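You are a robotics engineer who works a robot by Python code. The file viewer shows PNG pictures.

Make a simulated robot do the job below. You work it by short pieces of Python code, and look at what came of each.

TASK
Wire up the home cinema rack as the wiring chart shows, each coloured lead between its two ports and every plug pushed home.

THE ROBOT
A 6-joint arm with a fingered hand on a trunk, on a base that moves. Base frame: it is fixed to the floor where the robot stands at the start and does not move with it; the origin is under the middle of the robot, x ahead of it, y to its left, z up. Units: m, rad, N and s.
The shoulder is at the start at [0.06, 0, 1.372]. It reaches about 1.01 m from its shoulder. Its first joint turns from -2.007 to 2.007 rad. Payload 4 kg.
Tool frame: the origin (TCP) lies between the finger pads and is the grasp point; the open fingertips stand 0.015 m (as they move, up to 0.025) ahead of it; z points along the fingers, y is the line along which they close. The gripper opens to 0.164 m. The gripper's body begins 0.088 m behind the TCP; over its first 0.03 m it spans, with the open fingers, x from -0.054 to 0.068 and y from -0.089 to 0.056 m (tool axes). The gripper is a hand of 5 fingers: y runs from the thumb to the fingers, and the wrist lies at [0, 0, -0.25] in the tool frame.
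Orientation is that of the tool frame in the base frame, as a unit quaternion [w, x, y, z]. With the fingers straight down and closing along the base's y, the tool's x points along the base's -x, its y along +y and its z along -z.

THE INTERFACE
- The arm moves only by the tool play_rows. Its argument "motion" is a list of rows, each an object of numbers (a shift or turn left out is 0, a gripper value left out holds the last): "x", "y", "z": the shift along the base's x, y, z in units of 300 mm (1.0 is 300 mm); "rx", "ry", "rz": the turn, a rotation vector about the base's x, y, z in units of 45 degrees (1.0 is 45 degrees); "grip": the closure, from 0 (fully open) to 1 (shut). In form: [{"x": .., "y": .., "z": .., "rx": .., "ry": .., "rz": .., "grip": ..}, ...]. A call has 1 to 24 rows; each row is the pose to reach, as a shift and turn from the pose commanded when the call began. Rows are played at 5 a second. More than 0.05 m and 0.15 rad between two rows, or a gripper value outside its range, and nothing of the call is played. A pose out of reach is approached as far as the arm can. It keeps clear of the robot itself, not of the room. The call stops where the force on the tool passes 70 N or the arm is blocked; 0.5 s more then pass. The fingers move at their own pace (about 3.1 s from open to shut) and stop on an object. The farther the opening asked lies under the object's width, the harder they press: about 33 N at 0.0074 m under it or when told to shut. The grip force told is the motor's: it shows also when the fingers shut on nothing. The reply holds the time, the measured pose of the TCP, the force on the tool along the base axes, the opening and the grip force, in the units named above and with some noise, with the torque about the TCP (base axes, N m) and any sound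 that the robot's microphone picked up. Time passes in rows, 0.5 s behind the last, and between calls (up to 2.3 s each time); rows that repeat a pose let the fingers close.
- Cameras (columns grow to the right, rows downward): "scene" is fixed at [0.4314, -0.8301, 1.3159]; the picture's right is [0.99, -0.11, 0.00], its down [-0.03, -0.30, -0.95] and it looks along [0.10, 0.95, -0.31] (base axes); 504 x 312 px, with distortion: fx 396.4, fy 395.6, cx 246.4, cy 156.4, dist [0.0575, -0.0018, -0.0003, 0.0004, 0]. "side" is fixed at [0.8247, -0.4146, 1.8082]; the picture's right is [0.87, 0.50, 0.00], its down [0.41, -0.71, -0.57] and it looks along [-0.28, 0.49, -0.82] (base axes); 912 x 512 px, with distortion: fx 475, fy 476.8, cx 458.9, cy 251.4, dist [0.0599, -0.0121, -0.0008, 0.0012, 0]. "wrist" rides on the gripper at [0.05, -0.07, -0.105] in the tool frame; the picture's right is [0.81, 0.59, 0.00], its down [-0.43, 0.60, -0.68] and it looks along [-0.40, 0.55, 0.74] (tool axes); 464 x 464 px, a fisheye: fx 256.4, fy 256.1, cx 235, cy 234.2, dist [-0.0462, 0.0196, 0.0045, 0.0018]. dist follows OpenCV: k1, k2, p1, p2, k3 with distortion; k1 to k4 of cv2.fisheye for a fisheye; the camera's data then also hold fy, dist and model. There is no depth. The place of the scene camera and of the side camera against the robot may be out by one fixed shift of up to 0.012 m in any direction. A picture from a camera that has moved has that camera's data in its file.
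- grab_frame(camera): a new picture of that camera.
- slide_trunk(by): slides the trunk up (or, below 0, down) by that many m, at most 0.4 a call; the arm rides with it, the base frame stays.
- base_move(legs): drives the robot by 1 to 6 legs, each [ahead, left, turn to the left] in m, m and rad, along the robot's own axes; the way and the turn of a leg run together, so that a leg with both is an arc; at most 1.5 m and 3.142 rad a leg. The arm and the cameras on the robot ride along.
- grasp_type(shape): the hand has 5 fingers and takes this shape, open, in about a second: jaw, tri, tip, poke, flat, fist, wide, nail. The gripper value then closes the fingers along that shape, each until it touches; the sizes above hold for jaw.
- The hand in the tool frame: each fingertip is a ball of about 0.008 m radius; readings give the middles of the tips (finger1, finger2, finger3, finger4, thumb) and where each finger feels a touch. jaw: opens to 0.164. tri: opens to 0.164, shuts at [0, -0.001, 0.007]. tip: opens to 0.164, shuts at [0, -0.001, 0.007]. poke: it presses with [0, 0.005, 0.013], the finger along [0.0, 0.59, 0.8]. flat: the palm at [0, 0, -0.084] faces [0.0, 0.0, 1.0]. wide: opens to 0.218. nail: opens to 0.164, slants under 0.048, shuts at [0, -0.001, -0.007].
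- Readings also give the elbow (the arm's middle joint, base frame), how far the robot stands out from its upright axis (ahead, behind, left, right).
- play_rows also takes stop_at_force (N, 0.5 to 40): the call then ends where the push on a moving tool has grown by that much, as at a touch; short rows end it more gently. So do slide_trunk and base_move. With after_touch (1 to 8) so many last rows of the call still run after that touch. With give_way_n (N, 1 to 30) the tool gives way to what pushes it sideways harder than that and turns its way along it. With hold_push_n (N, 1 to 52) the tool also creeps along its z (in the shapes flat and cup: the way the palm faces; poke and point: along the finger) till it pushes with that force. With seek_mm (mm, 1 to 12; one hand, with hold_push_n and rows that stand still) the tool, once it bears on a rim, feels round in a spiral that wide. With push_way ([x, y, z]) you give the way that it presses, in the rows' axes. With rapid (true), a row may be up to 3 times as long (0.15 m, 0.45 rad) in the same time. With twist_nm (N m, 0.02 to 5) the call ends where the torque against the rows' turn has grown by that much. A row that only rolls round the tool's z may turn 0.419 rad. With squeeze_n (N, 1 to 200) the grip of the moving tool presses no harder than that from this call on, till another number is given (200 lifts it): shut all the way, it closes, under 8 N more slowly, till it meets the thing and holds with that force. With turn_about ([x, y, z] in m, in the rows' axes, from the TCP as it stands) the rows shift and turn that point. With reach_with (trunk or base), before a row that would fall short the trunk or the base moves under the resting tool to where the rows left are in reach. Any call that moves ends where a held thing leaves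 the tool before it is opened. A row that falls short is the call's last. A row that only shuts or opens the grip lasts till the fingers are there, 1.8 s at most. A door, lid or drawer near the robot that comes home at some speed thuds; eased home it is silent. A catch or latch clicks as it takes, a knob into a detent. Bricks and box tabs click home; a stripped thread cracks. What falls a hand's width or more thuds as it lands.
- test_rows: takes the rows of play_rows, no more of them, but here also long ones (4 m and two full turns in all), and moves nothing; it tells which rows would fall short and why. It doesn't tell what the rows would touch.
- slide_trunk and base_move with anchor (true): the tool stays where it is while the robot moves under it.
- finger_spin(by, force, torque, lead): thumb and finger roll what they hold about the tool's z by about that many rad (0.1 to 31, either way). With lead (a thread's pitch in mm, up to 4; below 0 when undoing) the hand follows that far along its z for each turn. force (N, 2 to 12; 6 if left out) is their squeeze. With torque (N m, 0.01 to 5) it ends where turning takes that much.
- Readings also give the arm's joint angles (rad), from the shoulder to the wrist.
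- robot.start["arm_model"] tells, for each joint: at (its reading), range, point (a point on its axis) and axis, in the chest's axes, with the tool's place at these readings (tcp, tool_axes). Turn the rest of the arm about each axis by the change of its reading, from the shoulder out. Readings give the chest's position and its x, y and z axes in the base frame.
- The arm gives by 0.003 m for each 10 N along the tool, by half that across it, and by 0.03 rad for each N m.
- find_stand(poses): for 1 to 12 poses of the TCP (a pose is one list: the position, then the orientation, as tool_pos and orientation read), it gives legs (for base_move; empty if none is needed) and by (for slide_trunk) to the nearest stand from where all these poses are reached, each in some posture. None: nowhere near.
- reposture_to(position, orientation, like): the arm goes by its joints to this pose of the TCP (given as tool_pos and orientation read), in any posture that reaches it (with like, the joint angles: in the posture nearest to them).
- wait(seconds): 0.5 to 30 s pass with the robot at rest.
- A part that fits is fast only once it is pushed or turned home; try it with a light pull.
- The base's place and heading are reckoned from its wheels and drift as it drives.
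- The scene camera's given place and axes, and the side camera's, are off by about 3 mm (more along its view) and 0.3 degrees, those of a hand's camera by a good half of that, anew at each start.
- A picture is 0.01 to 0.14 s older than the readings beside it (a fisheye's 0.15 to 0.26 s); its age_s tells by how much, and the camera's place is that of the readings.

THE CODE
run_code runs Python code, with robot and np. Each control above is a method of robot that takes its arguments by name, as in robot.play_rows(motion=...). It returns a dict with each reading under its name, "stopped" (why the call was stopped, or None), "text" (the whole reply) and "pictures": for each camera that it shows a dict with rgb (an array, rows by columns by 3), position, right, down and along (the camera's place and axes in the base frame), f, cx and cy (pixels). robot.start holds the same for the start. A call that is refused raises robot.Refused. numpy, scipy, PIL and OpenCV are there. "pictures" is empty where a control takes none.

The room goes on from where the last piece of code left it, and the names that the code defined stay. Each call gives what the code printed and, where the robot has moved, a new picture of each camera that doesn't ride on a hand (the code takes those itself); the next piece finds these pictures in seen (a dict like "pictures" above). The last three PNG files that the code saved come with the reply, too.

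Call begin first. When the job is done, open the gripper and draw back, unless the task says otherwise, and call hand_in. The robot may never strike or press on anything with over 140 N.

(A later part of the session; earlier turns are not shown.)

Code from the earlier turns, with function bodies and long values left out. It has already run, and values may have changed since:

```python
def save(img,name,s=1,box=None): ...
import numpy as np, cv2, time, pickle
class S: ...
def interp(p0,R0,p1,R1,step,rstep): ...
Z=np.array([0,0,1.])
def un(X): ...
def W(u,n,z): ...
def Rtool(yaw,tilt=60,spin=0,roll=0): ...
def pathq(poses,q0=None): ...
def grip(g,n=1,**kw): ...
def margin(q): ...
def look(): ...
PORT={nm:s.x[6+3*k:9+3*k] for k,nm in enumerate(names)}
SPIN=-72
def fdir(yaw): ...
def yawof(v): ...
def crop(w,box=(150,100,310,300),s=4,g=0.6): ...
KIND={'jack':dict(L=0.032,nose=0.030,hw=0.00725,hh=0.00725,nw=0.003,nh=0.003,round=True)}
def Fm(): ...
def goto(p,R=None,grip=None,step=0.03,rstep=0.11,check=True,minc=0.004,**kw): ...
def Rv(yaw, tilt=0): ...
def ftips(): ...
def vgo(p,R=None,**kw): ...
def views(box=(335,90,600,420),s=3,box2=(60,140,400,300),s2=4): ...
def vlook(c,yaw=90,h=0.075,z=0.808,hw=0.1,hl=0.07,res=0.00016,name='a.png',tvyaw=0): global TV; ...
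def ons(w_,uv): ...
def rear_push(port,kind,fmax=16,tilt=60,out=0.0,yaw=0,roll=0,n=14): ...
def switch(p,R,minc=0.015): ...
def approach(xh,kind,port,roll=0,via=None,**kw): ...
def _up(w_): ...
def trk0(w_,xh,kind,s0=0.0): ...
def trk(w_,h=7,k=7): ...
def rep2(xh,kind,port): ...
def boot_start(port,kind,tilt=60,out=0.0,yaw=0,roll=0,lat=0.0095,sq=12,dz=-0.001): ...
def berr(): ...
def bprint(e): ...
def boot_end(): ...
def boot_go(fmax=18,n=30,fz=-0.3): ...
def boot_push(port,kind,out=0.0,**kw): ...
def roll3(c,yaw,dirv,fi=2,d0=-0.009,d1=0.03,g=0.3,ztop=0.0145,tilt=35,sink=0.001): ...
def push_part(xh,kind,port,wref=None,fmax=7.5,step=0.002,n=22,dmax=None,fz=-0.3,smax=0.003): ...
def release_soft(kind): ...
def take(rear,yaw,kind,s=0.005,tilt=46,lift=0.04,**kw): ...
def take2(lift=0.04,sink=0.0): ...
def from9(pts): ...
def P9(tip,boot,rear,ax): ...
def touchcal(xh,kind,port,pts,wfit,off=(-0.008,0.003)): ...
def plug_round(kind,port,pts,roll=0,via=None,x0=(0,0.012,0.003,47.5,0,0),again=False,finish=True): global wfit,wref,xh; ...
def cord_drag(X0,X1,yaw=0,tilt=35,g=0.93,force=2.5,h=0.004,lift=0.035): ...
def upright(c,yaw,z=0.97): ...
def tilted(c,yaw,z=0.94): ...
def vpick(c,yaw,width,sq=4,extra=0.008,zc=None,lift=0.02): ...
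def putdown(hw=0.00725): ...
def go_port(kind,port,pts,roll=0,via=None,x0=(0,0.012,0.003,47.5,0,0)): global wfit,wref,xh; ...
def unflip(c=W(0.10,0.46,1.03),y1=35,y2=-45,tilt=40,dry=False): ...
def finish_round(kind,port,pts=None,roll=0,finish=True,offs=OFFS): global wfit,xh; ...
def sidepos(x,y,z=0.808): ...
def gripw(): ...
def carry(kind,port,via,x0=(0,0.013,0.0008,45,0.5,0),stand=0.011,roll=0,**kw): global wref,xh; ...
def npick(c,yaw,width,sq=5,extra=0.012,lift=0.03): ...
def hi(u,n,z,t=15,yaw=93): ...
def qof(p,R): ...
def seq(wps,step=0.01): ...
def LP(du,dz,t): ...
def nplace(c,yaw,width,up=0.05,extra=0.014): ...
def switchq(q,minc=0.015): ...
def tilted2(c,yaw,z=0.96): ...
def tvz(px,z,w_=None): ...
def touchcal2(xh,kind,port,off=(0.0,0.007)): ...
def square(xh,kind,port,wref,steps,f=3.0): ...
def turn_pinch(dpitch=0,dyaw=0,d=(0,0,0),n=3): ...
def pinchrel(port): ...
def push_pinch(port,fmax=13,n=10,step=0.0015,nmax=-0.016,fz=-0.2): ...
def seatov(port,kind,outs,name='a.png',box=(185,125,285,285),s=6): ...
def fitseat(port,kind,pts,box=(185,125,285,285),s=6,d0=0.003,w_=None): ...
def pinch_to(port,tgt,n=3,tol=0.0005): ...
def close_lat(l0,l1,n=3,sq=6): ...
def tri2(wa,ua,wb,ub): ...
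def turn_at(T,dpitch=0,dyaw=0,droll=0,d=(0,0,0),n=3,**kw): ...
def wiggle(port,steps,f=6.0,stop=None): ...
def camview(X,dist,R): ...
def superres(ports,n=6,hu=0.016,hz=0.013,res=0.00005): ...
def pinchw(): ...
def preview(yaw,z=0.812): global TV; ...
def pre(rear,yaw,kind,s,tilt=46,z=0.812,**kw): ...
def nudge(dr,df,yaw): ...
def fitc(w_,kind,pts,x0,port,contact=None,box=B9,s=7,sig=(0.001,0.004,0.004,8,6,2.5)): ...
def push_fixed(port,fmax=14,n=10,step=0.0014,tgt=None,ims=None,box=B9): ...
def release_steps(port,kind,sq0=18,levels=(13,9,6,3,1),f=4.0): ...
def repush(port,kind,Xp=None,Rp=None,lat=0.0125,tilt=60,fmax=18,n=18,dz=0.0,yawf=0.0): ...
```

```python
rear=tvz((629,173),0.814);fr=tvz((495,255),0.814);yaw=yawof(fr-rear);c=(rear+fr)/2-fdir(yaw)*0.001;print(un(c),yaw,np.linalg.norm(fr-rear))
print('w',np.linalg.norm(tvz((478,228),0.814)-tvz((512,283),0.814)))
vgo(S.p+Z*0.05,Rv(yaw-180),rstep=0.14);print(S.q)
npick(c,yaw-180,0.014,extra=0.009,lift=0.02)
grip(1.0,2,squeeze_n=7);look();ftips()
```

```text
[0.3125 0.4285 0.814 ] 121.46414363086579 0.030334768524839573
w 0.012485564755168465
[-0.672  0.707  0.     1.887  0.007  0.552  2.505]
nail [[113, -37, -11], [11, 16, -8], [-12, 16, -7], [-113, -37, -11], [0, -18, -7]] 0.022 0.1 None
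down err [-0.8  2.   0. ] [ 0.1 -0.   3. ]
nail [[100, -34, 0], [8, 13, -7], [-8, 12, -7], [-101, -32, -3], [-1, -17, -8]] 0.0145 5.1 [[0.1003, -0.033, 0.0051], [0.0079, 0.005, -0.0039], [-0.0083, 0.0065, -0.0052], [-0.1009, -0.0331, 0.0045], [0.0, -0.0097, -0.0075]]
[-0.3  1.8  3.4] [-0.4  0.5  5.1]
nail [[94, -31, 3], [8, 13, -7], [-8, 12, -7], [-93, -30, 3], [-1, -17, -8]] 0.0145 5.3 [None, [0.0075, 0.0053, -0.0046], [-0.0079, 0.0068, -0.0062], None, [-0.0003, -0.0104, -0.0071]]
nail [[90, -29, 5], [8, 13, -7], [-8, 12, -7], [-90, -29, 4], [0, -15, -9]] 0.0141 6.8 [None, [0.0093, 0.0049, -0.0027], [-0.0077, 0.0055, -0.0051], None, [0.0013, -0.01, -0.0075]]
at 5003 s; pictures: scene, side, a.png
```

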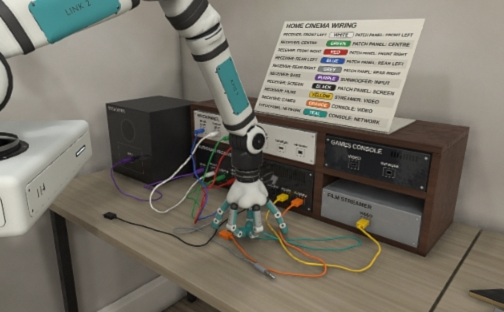

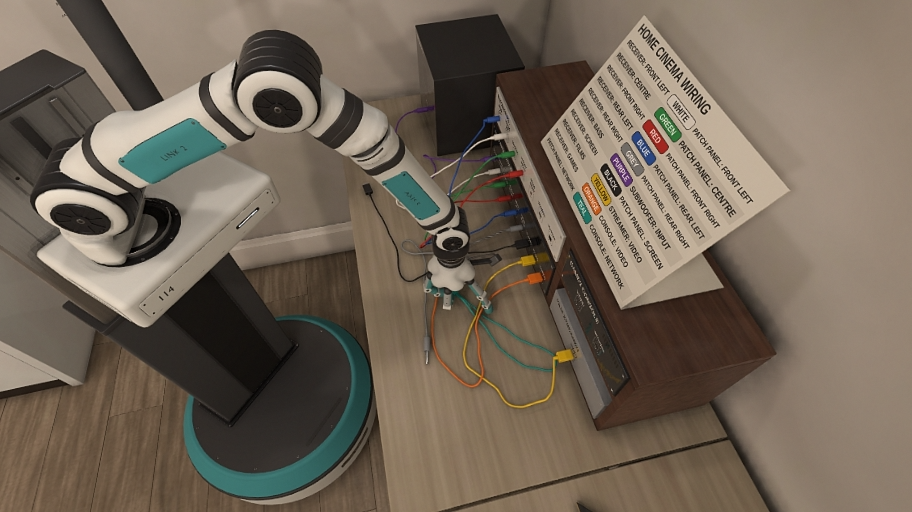

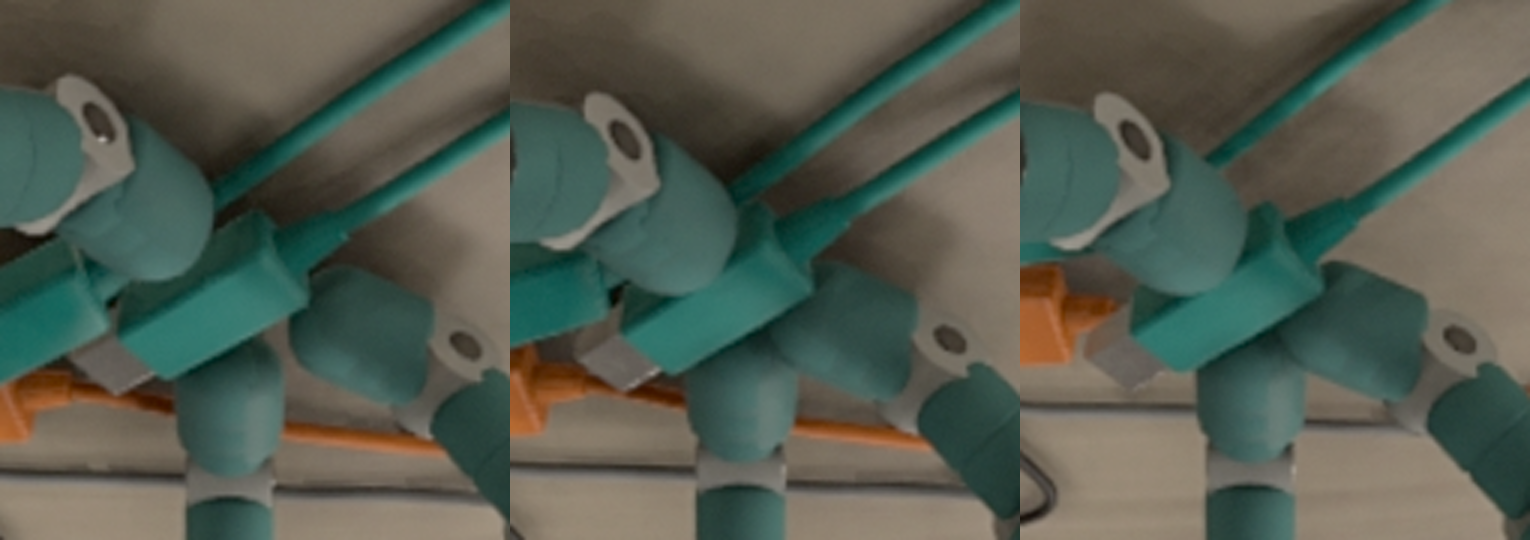

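```python
for u,n,z,y in [(0.29,0.38,0.88,125),(0.22,0.27,0.92,135),(0.12,0.21,0.97,135)]:
    vgo(W(u,n,z),Rv(y-180),step=0.012,rstep=0.08);look();print(np.round(Fm(),1),S.r['opening'],S.q)
views(box=(335,150,600,480))
```

```text
[-0.3 -0.3 -0.5] 0.0141 [-0.686  0.796  0.     1.894  0.014  0.457  2.45 ]
[0.  0.1 0. ] 0.014 [-0.86   0.532  0.     2.292 -0.003  0.314  2.47 ]
[-0.  -0.2 -0.3] 0.014 [-1.159  0.328  0.     2.412 -0.005  0.398  2.77 ]
at 5012 s; pictures: scene, side, b.png, c.png
```

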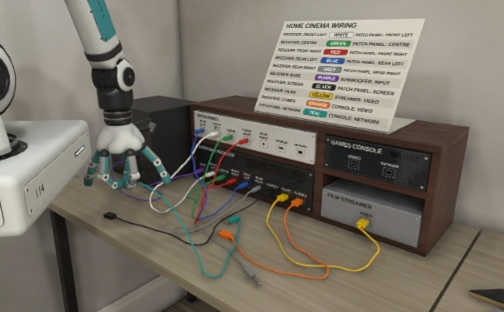

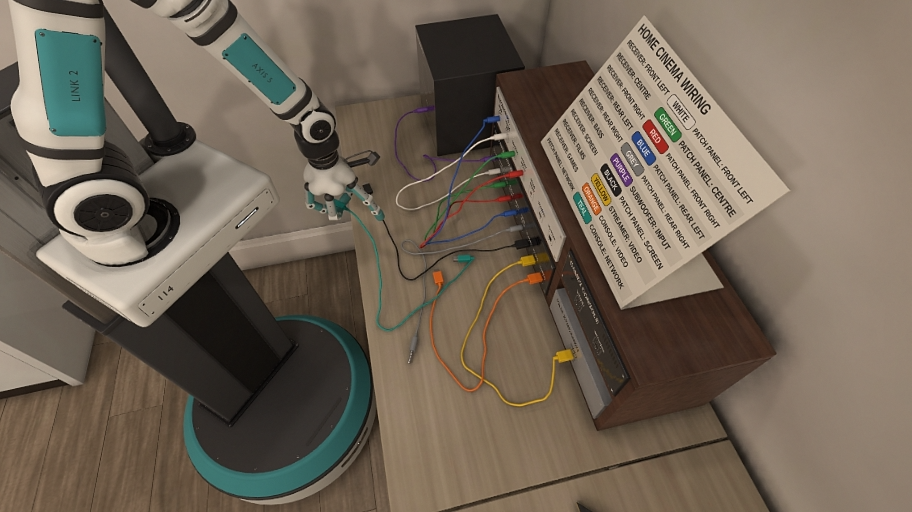

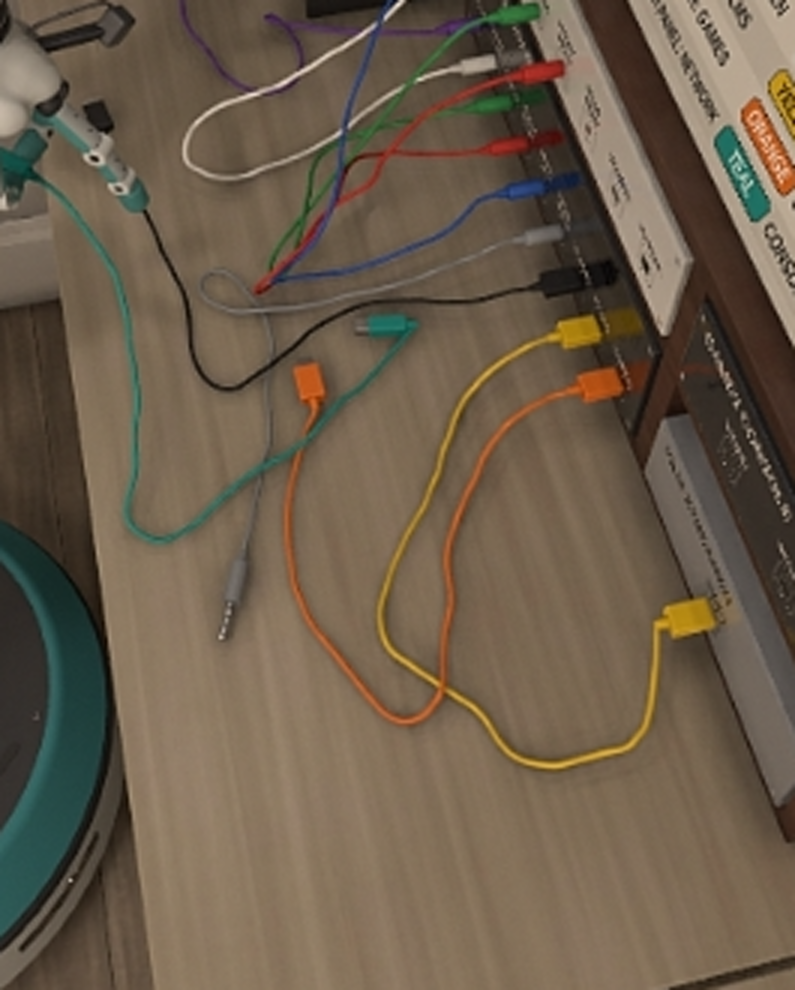

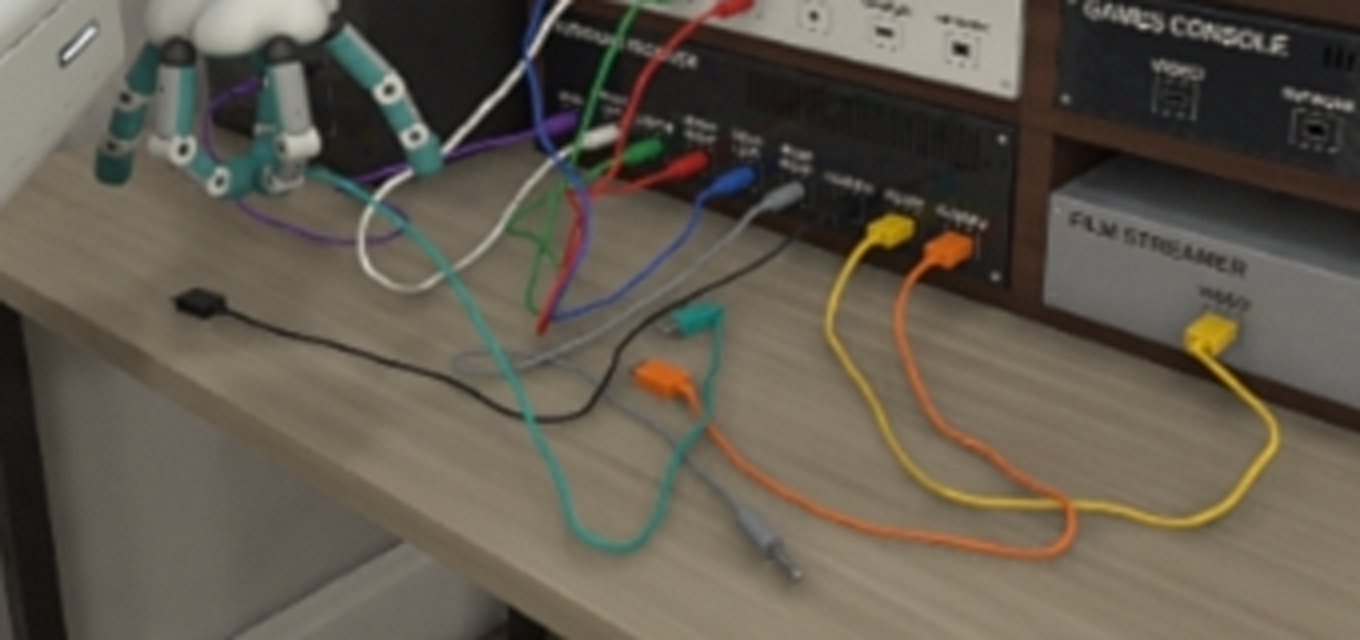

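```python
import inspect
fs=[k for k,v in globals().items() if inspect.isfunction(v)]
print(fs)
print(KIND)
print(PORT)
views(box=(335,150,600,480))
```

```text
['save', 'least_squares', 'Kof', 'Rof', 'ray', 'proj', 'tri', 'onz', 'onplane', 'sc', 'A', 'B', 'fk', 'q2R', 'R2q', 'upd', 'ik', 'wpic', 'pic', 'rowsfor', 'interp', 'un', 'W', 'Rz', 'Rtool', 'pathq', 'play', 'goto', 'grip', 'st', 'C', 'iks', 'margin', 'best', 'jgo', 'look', 'ortho', 'gam', 'corr', 'rho', 'pinch_t', 'ptool', 'fdir', 'yawof', 'topview', 'tips', 'mark', 'tipsf', 'solve', 'g_of_lat', 'tipfloor', 'settle_to', 'pick', 'crop', 'fcrop', 'circ', 'boxw', 'wire', 'overlay', 'Rplug', 'inhand', 'plugworld', 'fithand', 'c4', 'patch', 'match', 'toolfor', 'portpose', 'drawport', 'show', 'tipinfo', 'toolfromcam', 'rel', 'Fm', 'rows_rel', 'drag', 'hook', 'handspheres', 'clear', 'tv2w', 'kp', 'pivot_pose', 'c7', 'pre_pick', 'c5', 'fitk', 'planept', 'rect', 'hp', 'freeview', 'loc', 'tiprel', 'PV', 'where', 'servo', 'shelf_pivot', 'to_port', 'probe', 'slip', 'handstate', 'rectc', 'close_on', 'overview', '_play', 'dohook', 'backtojaw', 'readplug', 'fw', 'holding', 'corner_entry', 'turn_tip', 'rep', 'push_home', 'seat', 'release', 'checkseat', 'rear_push', 'mosaic', 'survey', 'zoomfix', 'mg', 'pre_pick2', 'cc', 'fitworld', 'perr', 'close2', 'locviews', 'regist', 'basepose', 'basego', 'Rv', 'ikn', 'shape', 'ftips', 'hsvmask', 'cord3d', 'vgo', 'tip_down', 'views', 'lean', 'frontmost', 'vlook', 'nail_down', 'air_pinch', 'heightmap', 'vpick', 'vplace', 'roll_plug', 'rectn', 'P3', 'ons', 'addt', 'take', 'fitr', 'touchcal', 'enter', 'shw', 'boot_push', 'switch', 'approach', 'push_part', 'release_soft', 'plug_round', '_up', 'trk0', 'trk', 'rep2', 'boot_start', 'berr', 'bprint', 'boot_end', 'boot_go', 'roll3', 'take2', 'from9',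 'P9', 'cord_drag', 'upright', 'tilted', 'putdown', 'go_port', 'unflip', 'finish_round', 'sidepos', 'gripw', 'carry', 'npick', 'hi', 'qof', 'seq', 'LP', 'nplace', 'switchq', 'tilted2', 'tvz', 'touchcal2', 'square', 'turn_pinch', 'pinchrel', 'push_pinch', 'seatov', 'fitseat', 'pinch_to', 'close_lat', 'tri2', 'turn_at', 'wiggle', 'camview', 'superres', 'pinchw', 'preview', 'pre', 'nudge', 'fitc', 'push_fixed', 'release_steps', 'repush']
{'jack': {'L': 0.032, 'nose': 0.03, 'hw': 0.00725, 'hh': 0.00725, 'nw': 0.003, 'nh': 0.003, 'round': True}, 'hdmi': {'L': 0.0307, 'nose': 0.009, 'hw': 0.01, 'hh': 0.0055, 'nw': 0.0068, 'nh': 0.0022, 'round': False}, 'mini': {'L': 0.032, 'nose': 0.014, 'hw': 0.00725, 'hh': 0.00725, 'nw': 0.00175, 'nh': 0.00175, 'round': True}}
{'C_NET': array([0.8618, 0.0198, 0.9919]), 'C_VID': array([0.7999, 0.0852, 0.992 ]), 'P_C': array([0.5116, 0.3897, 0.9924]), 'P_FL': array([0.4672, 0.4368, 0.9922]), 'P_FR': array([0.5561, 0.3426, 0.9924]), 'P_NET': array([0.6897, 0.2013, 0.9923]), 'P_RL': array([0.4226, 0.4846, 0.992 ]), 'P_RR': array([0.6005, 0.2952, 0.9925]), 'P_SCR': array([0.645 , 0.2483, 0.9924]), 'R_BASS': array([0.4174, 0.4915, 0.8461]), 'R_C': array([0.4868, 0.4173, 0.8465]), 'R_FILM': array([0.6608, 0.2332, 0.8462]), 'R_FL': array([0.4521, 0.4544, 0.8464]), 'R_FR': array([0.5217, 0.3804, 0.8465]), 'R_GAME': array([0.6953, 0.1962, 0.8465]), 'R_RL': array([0.5566, 0.3436, 0.8463]), 'R_RR': array([0.5912, 0.3068, 0.8465]), 'R_SCR': array([0.6259, 0.2699, 0.8466]), 'S_VID': array([0.831 , 0.0526, 0.8469]), 'SUB': array([0.1663, 0.5389, 0.8762])}
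at 5012 s; pictures: b.png, c.png
```

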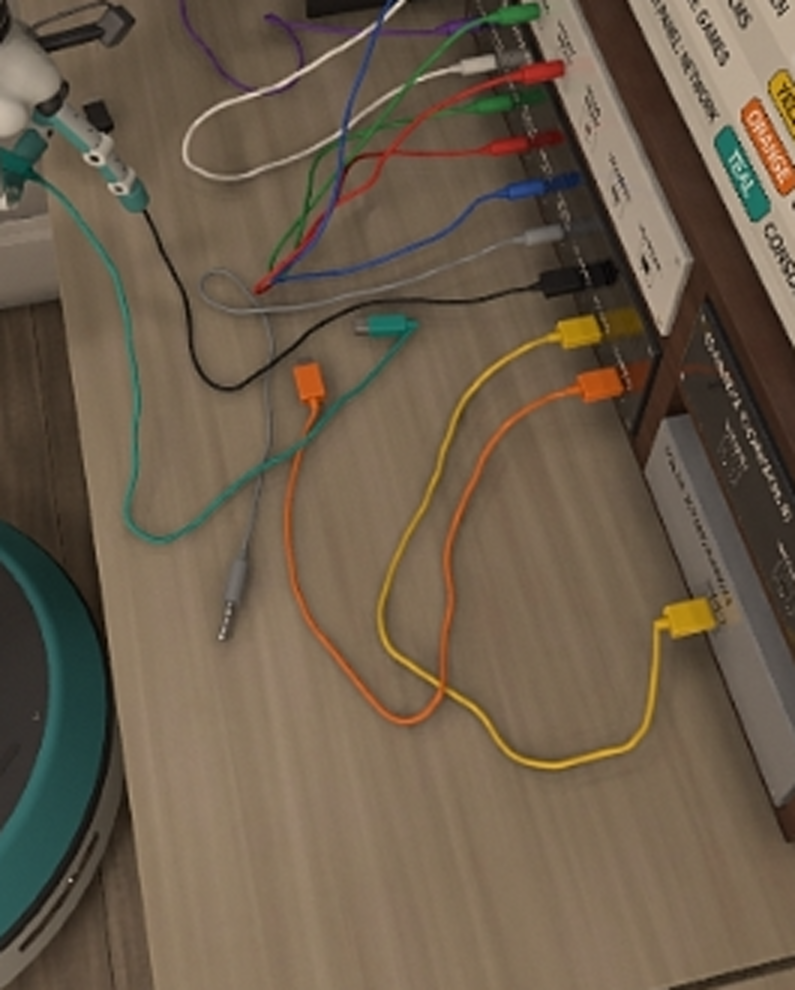

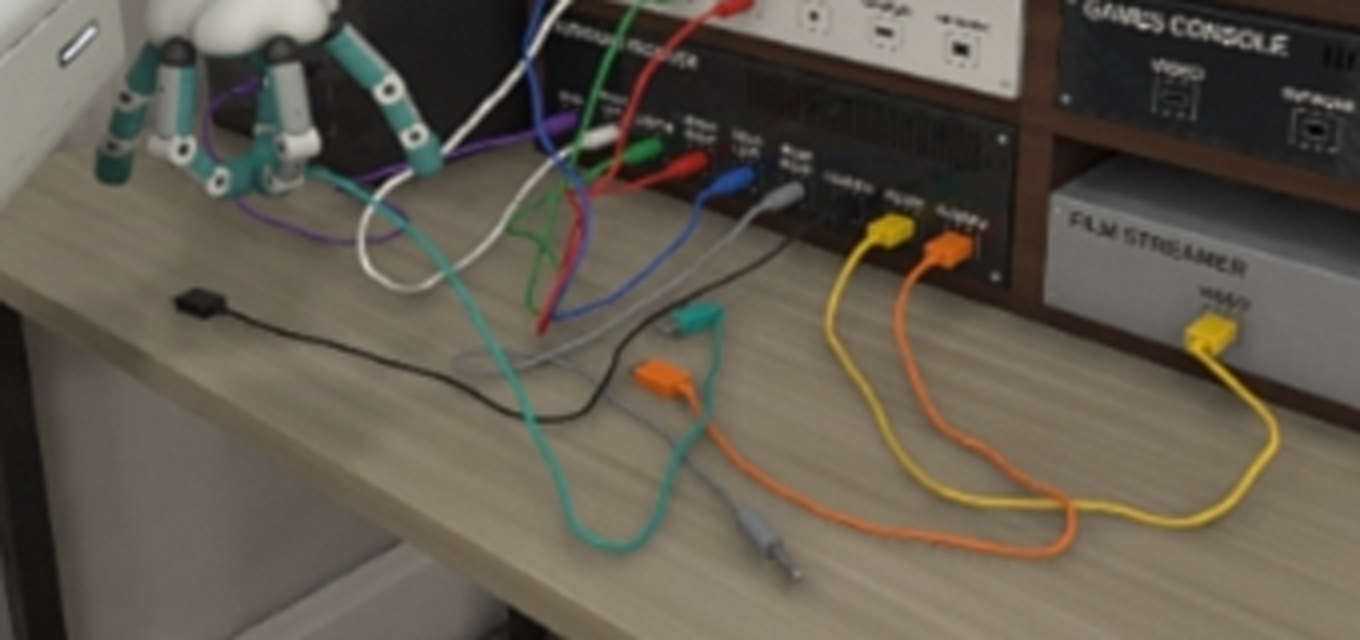

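```python
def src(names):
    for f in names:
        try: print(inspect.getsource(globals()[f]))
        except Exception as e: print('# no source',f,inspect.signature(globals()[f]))
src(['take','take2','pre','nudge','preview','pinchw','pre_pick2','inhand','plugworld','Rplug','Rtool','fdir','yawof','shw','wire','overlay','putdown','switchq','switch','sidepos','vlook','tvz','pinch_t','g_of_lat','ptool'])
```

```text
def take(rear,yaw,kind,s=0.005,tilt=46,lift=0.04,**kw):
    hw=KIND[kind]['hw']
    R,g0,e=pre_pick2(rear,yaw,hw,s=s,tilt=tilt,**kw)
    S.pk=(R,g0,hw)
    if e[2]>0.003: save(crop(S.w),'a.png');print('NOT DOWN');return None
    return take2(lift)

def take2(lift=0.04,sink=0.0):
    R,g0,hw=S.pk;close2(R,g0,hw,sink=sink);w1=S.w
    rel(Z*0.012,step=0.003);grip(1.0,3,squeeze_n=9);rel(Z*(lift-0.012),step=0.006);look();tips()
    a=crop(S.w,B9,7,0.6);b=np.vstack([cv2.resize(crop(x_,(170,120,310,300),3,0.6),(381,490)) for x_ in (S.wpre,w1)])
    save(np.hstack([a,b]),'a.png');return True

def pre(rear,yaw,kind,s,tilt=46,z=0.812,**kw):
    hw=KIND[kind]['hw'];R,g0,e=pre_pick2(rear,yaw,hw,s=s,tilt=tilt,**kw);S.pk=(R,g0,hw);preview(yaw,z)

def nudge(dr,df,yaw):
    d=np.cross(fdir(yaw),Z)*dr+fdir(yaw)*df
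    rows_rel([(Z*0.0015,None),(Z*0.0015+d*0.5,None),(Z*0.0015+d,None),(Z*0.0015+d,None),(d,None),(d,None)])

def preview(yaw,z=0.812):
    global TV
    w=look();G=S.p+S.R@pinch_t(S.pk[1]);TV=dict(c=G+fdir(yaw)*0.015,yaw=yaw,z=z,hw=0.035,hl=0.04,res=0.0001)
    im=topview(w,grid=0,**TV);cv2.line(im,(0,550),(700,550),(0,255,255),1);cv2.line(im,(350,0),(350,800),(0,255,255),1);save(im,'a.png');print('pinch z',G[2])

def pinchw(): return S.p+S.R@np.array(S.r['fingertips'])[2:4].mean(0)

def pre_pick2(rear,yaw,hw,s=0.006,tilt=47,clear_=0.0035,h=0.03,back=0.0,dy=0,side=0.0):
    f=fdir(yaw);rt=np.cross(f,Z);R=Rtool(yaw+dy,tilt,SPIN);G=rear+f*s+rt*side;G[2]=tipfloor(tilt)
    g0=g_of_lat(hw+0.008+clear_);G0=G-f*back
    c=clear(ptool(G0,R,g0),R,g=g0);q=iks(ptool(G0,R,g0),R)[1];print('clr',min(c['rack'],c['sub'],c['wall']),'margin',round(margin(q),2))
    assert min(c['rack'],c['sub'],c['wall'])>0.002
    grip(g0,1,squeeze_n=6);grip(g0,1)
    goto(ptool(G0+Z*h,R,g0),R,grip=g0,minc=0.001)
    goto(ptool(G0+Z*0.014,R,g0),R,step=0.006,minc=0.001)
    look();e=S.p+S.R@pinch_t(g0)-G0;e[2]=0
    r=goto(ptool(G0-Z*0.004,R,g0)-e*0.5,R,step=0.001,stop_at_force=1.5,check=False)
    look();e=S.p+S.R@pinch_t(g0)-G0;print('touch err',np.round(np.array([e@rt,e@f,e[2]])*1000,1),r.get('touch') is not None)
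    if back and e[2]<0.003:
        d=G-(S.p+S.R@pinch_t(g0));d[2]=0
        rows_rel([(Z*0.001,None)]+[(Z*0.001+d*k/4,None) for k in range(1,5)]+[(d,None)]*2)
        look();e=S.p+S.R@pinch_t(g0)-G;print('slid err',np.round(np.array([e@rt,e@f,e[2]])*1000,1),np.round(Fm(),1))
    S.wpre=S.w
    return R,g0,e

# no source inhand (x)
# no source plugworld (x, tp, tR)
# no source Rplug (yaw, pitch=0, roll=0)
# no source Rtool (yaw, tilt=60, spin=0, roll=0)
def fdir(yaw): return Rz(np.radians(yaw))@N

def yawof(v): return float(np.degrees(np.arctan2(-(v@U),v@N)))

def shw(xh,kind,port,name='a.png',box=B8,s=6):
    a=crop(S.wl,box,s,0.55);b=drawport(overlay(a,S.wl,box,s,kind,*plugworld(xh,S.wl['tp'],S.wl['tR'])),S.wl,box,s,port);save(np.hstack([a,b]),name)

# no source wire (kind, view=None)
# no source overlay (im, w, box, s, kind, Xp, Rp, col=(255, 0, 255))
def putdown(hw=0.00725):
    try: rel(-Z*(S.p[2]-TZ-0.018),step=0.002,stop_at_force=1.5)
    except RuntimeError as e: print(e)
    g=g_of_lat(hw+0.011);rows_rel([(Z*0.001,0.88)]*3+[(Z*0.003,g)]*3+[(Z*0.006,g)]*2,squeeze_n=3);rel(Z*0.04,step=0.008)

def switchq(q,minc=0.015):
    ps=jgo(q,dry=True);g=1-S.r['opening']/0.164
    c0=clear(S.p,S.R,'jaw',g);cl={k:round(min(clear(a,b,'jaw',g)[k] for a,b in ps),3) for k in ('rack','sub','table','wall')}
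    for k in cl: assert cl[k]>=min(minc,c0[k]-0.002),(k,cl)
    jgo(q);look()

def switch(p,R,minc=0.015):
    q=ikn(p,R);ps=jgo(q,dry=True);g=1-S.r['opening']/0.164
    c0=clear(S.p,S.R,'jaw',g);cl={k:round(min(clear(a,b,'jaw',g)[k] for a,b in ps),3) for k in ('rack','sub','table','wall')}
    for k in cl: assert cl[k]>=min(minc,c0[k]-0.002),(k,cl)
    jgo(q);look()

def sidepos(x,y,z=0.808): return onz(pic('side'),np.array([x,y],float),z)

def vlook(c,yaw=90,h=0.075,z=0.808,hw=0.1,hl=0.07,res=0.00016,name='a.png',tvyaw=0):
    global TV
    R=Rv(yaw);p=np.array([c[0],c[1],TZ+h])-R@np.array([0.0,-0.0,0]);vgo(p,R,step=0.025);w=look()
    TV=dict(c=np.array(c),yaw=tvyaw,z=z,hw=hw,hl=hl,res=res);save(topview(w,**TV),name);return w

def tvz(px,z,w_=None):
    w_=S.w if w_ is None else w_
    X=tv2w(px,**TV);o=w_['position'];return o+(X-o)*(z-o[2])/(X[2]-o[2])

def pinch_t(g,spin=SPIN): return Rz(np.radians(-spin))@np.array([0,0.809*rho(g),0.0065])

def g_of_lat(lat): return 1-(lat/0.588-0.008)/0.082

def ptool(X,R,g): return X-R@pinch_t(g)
at 5012 s; pictures: none, as the robot has not moved
```

```python
def chk(way):
    p,R=S.p,S.R;poses=[]
    for u,n,z,y in way:
        p2=W(u,n,z);R2=Rv(y-180);poses+=interp(p,R,p2,R2,0.02,0.1);p,R=p2,R2
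    qs,e=pathq(poses);print('err',round(e,4),'min margin',round(min(margin(q) for q in qs),2));print(np.round(np.array(qs)[::6],2));return poses
print(un(S.p),S.q);ftips()
way=[(0.20,0.25,1.05,160),(0.33,0.27,1.10,205),(0.48,0.27,1.08,250),(0.61,0.30,1.0,290)]
poses=chk(way)
```

```text
[0.1217 0.2113 0.9723] [-1.159  0.328  0.     2.412 -0.005  0.398  2.77 ]
nail [[90, -29, 5], [8, 13, -7], [-8, 12, -7], [-90, -29, 4], [0, -15, -9]] 0.014 6.8 [None, [0.0068, 0.0047, -0.0042], [-0.008, 0.0056, -0.0046], None, [0.0008, -0.0097, -0.0069]]
err 0.0 min margin 0.16
[[-1.11  0.3   0.    2.41 -0.    0.44  2.65]
 [-0.87  0.13  0.    2.35  0.    0.65  1.93]
 [-0.6   0.09  0.    2.28  0.    0.77  1.08]
 [-0.34  0.18  0.    2.18  0.    0.78  0.23]
 [-0.14  0.39  0.    2.    0.    0.75 -0.53]]
at 5012 s; pictures: none, as the robot has not moved
```

```python
for u,n,z,y in way[:3]: vgo(W(u,n,z),Rv(y-180),step=0.015,rstep=0.08)
look();ftips();print(np.round(Fm(),1));views(box=(335,150,600,480))
```

```text
nail [[89, -29, 5], [8, 11, -7], [-8, 12, -7], [-90, -29, 4], [0, -15, -9]] 0.0139 7.1 [None, [0.007, 0.0052, -0.0043], [-0.0071, 0.0058, -0.0057], None, [0.0007, -0.0095, -0.0061]]
[-0.  -0.1 -0.5]
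at 5020 s; pictures: scene, side, b.png, c.png
```

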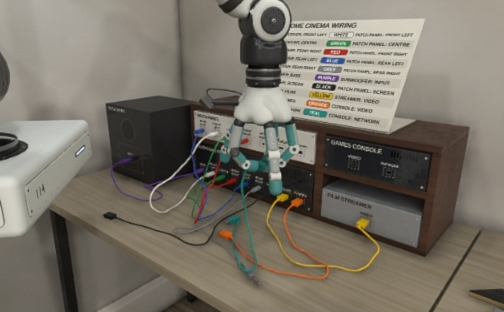

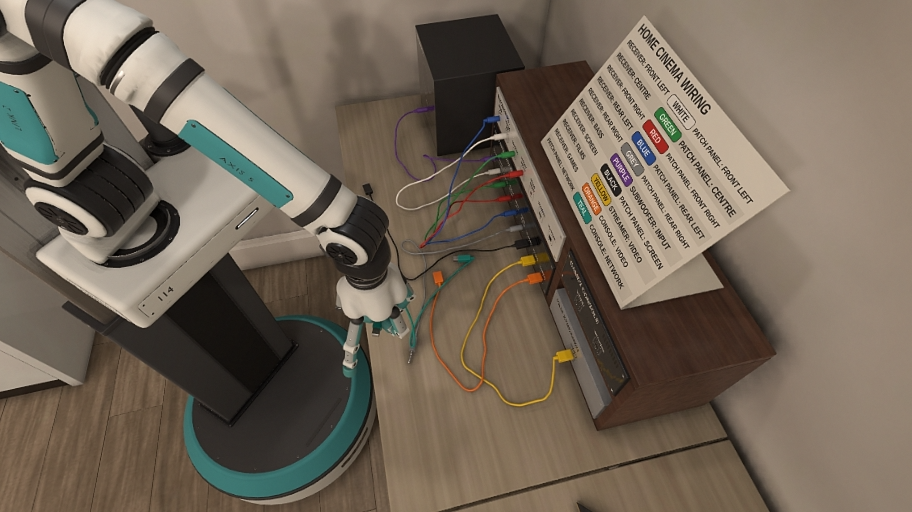

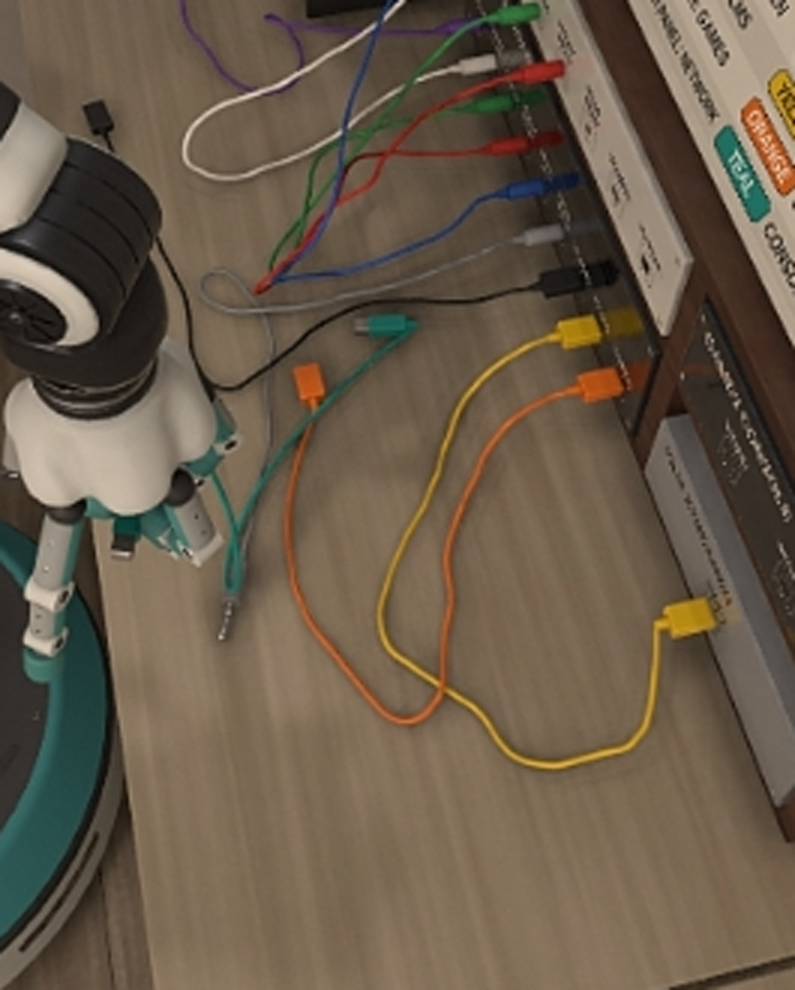

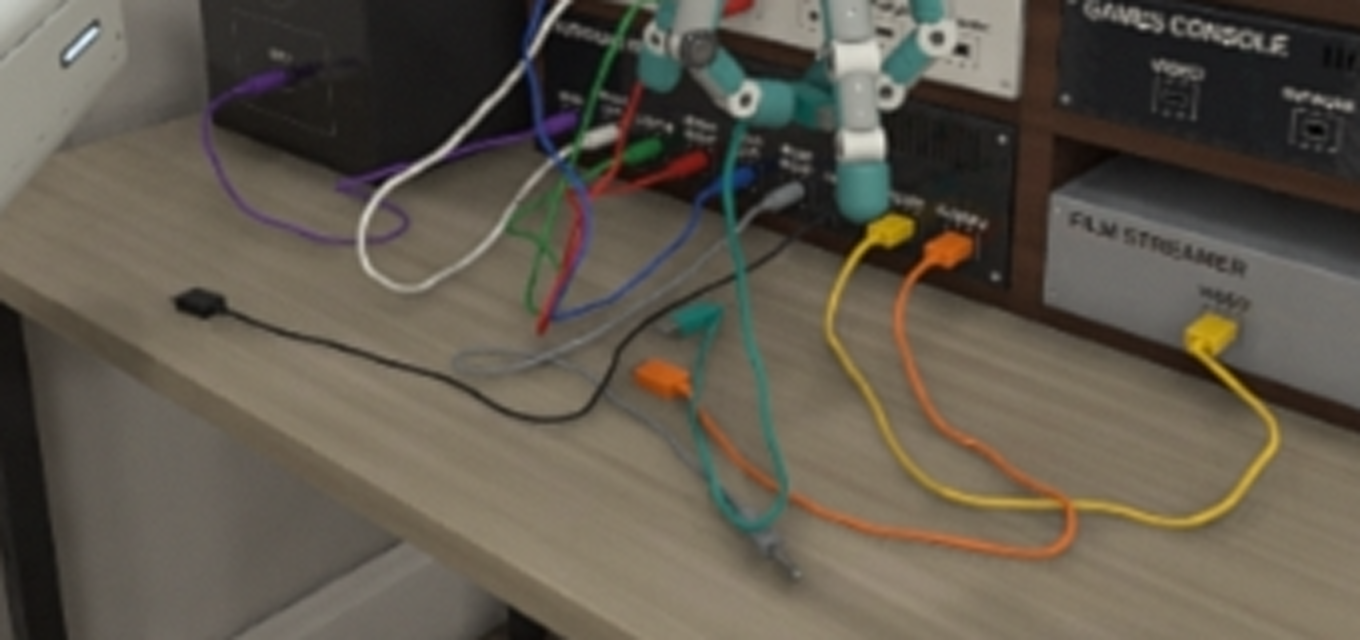

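```python
way=[(0.62,0.26,1.02,250),(0.74,0.26,0.96,250),(0.85,0.25,0.96,250)]
poses=chk(way)
for u,n,z,y in way[:2]: vgo(W(u,n,z),Rv(y-180),step=0.012,rstep=0.08)
look();ftips();print(np.round(Fm(),1));views(box=(335,200,600,512))
```

```text
err 0.0 min margin 0.4
[[-0.19  0.29  0.    2.08  0.    0.77 -0.22]
 [-0.    0.5   0.    1.9   0.    0.74 -0.4 ]
 [ 0.13  0.75  0.    1.62  0.    0.77 -0.54]
 [ 0.24  0.99  0.    1.23  0.    0.93 -0.65]]
nail [[89, -29, 5], [8, 11, -7], [-8, 12, -7], [-90, -29, 4], [0, -15, -9]] 0.0139 6.9 [None, [0.0083, 0.0052, -0.0026], [-0.0083, 0.0058, -0.0046], None, [0.0015, -0.0101, -0.0059]]
[-0.2  0.  -0.8]
at 5027 s; pictures: scene, side, b.png, c.png
```

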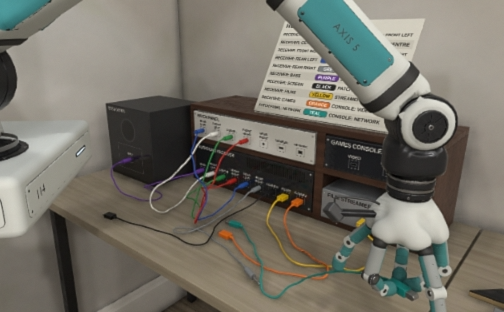

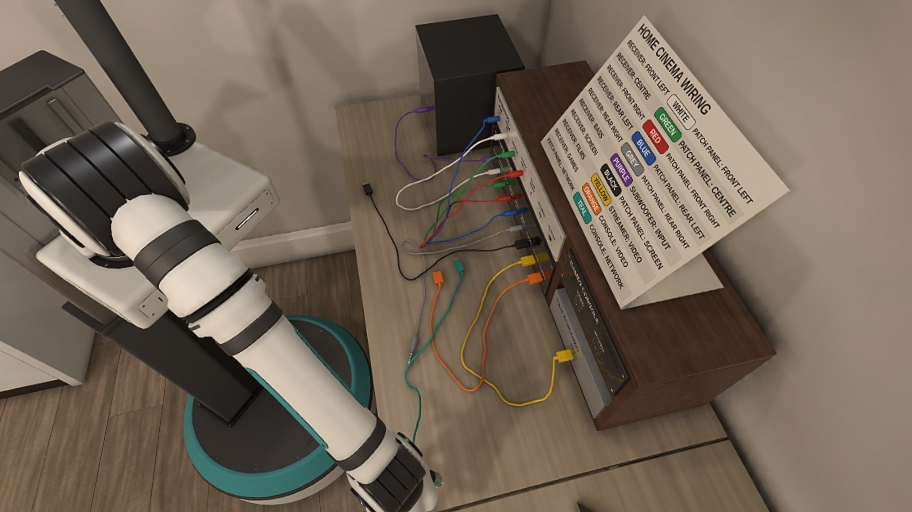

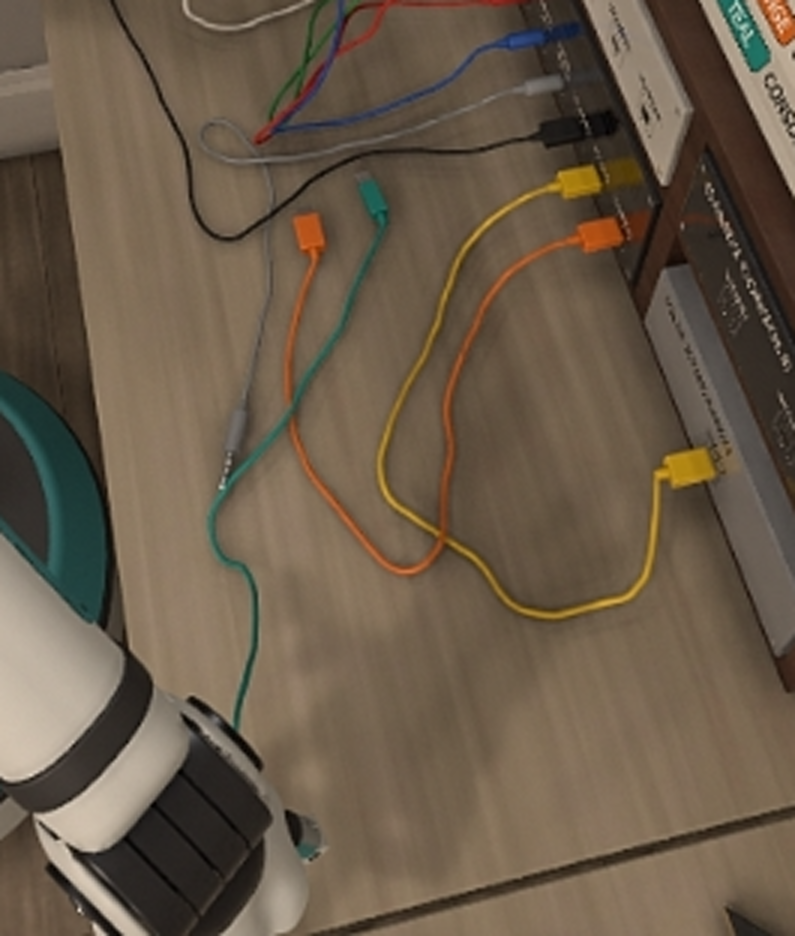

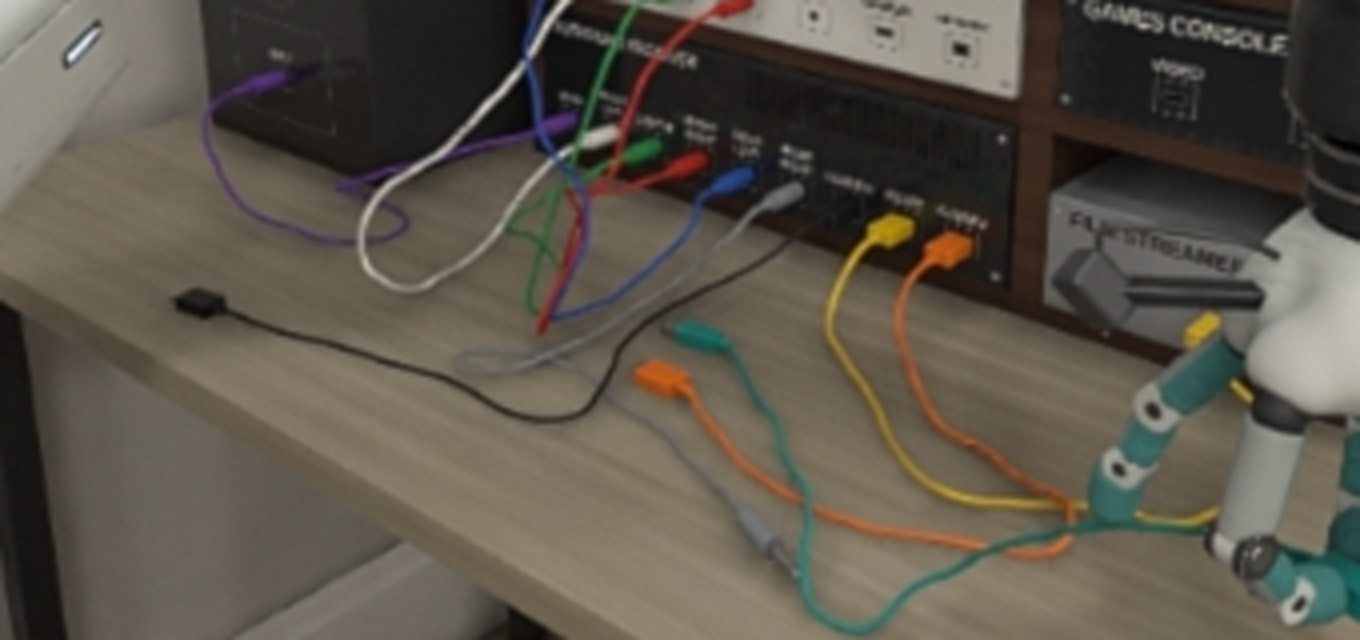

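```python
way=[(0.78,0.36,0.98,265),(0.84,0.38,0.98,265)]
poses=chk(way)
for u,n,z,y in way: vgo(W(u,n,z),Rv(y-180),step=0.010,rstep=0.08)
look();ftips();print(np.round(Fm(),1));views(box=(335,200,600,512))
```

```text
err 0.0 min margin 0.06
[[ 0.15  0.87  0.    1.44 -0.01  0.83 -0.6 ]
 [ 0.09  1.12  0.    0.91  0.    1.11 -0.76]]
nail [[89, -29, 5], [8, 11, -7], [-8, 12, -7], [-90, -29, 4], [0, -15, -9]] 0.0139 6.9 [None, [0.0078, 0.0049, -0.0039], [-0.0076, 0.0063, -0.0053], None, [0.0007, -0.01, -0.0057]]
[-0.2 -0.1 -0.1]
at 5033 s; pictures: scene, side, b.png, c.png
```

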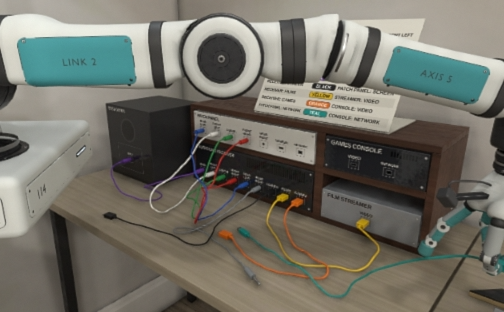

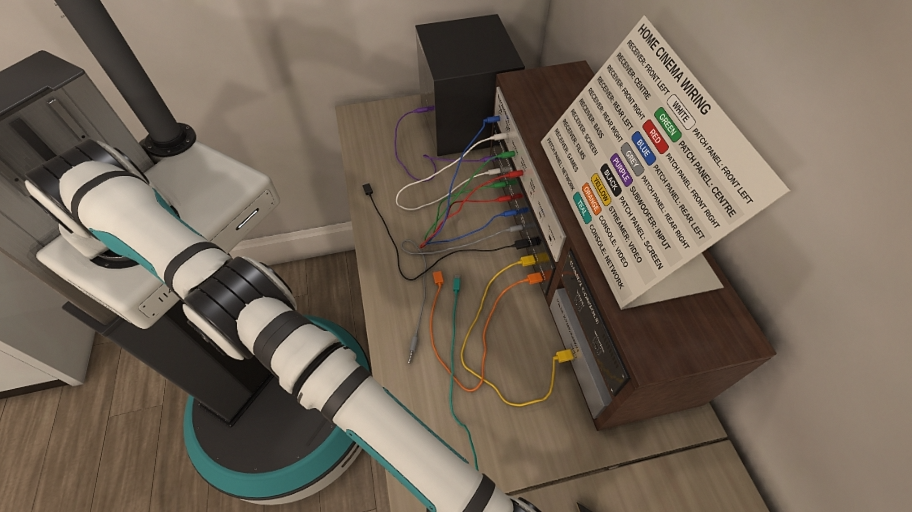

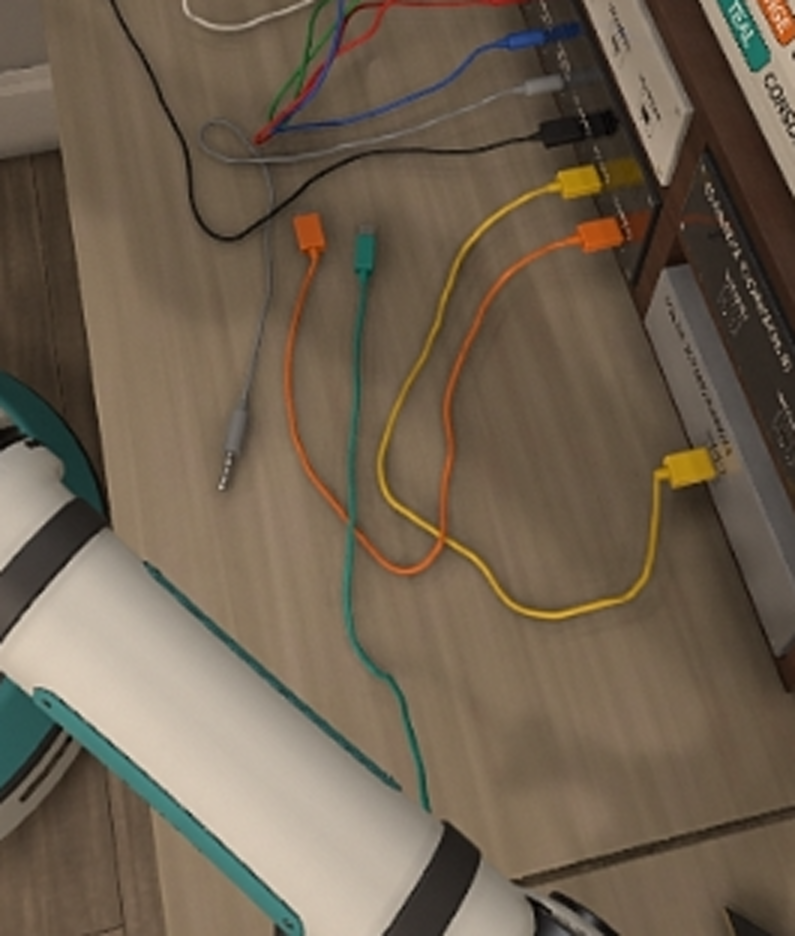

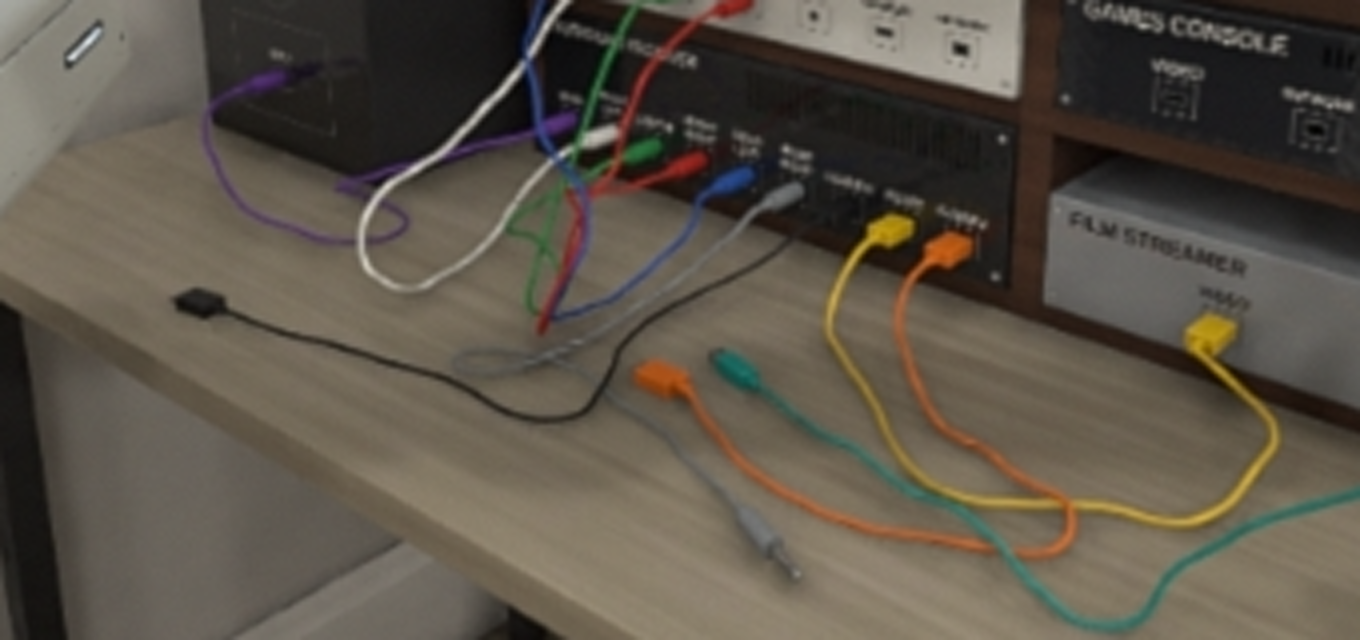

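```python
way=[(0.76,0.42,0.97,305),(0.675,0.44,0.92,340),(0.675,0.44,0.85,340)]
poses=chk(way)
for u,n,z,y in way: vgo(W(u,n,z),Rv(y-180),step=0.010,rstep=0.08)
look();ftips();print(np.round(Fm(),1));views(box=(335,200,600,512));save(crop(S.w,(140,110,350,330),4,0.7),'a.png')
```

```text
err 0.0 min margin 0.1
[[ 0.11  1.36  0.    0.48  0.    1.31 -0.86]
 [ 0.02  1.2   0.    0.78  0.    1.15 -1.3 ]
 [-0.07  1.13  0.    1.01  0.    0.99 -1.73]
 [-0.11  1.27  0.    0.99  0.    0.88 -1.87]]
nail [[89, -29, 5], [8, 12, -8], [-8, 12, -7], [-90, -29, 4], [0, -15, -9]] 0.0139 7.0 [None, [0.0079, 0.0052, -0.0024], [-0.0076, 0.0064, -0.0054], None, [0.0011, -0.0108, -0.006]]
[-0.2 -0.3 -0.5]
at 5041 s; pictures: scene, side, b.png, c.png, a.png
```

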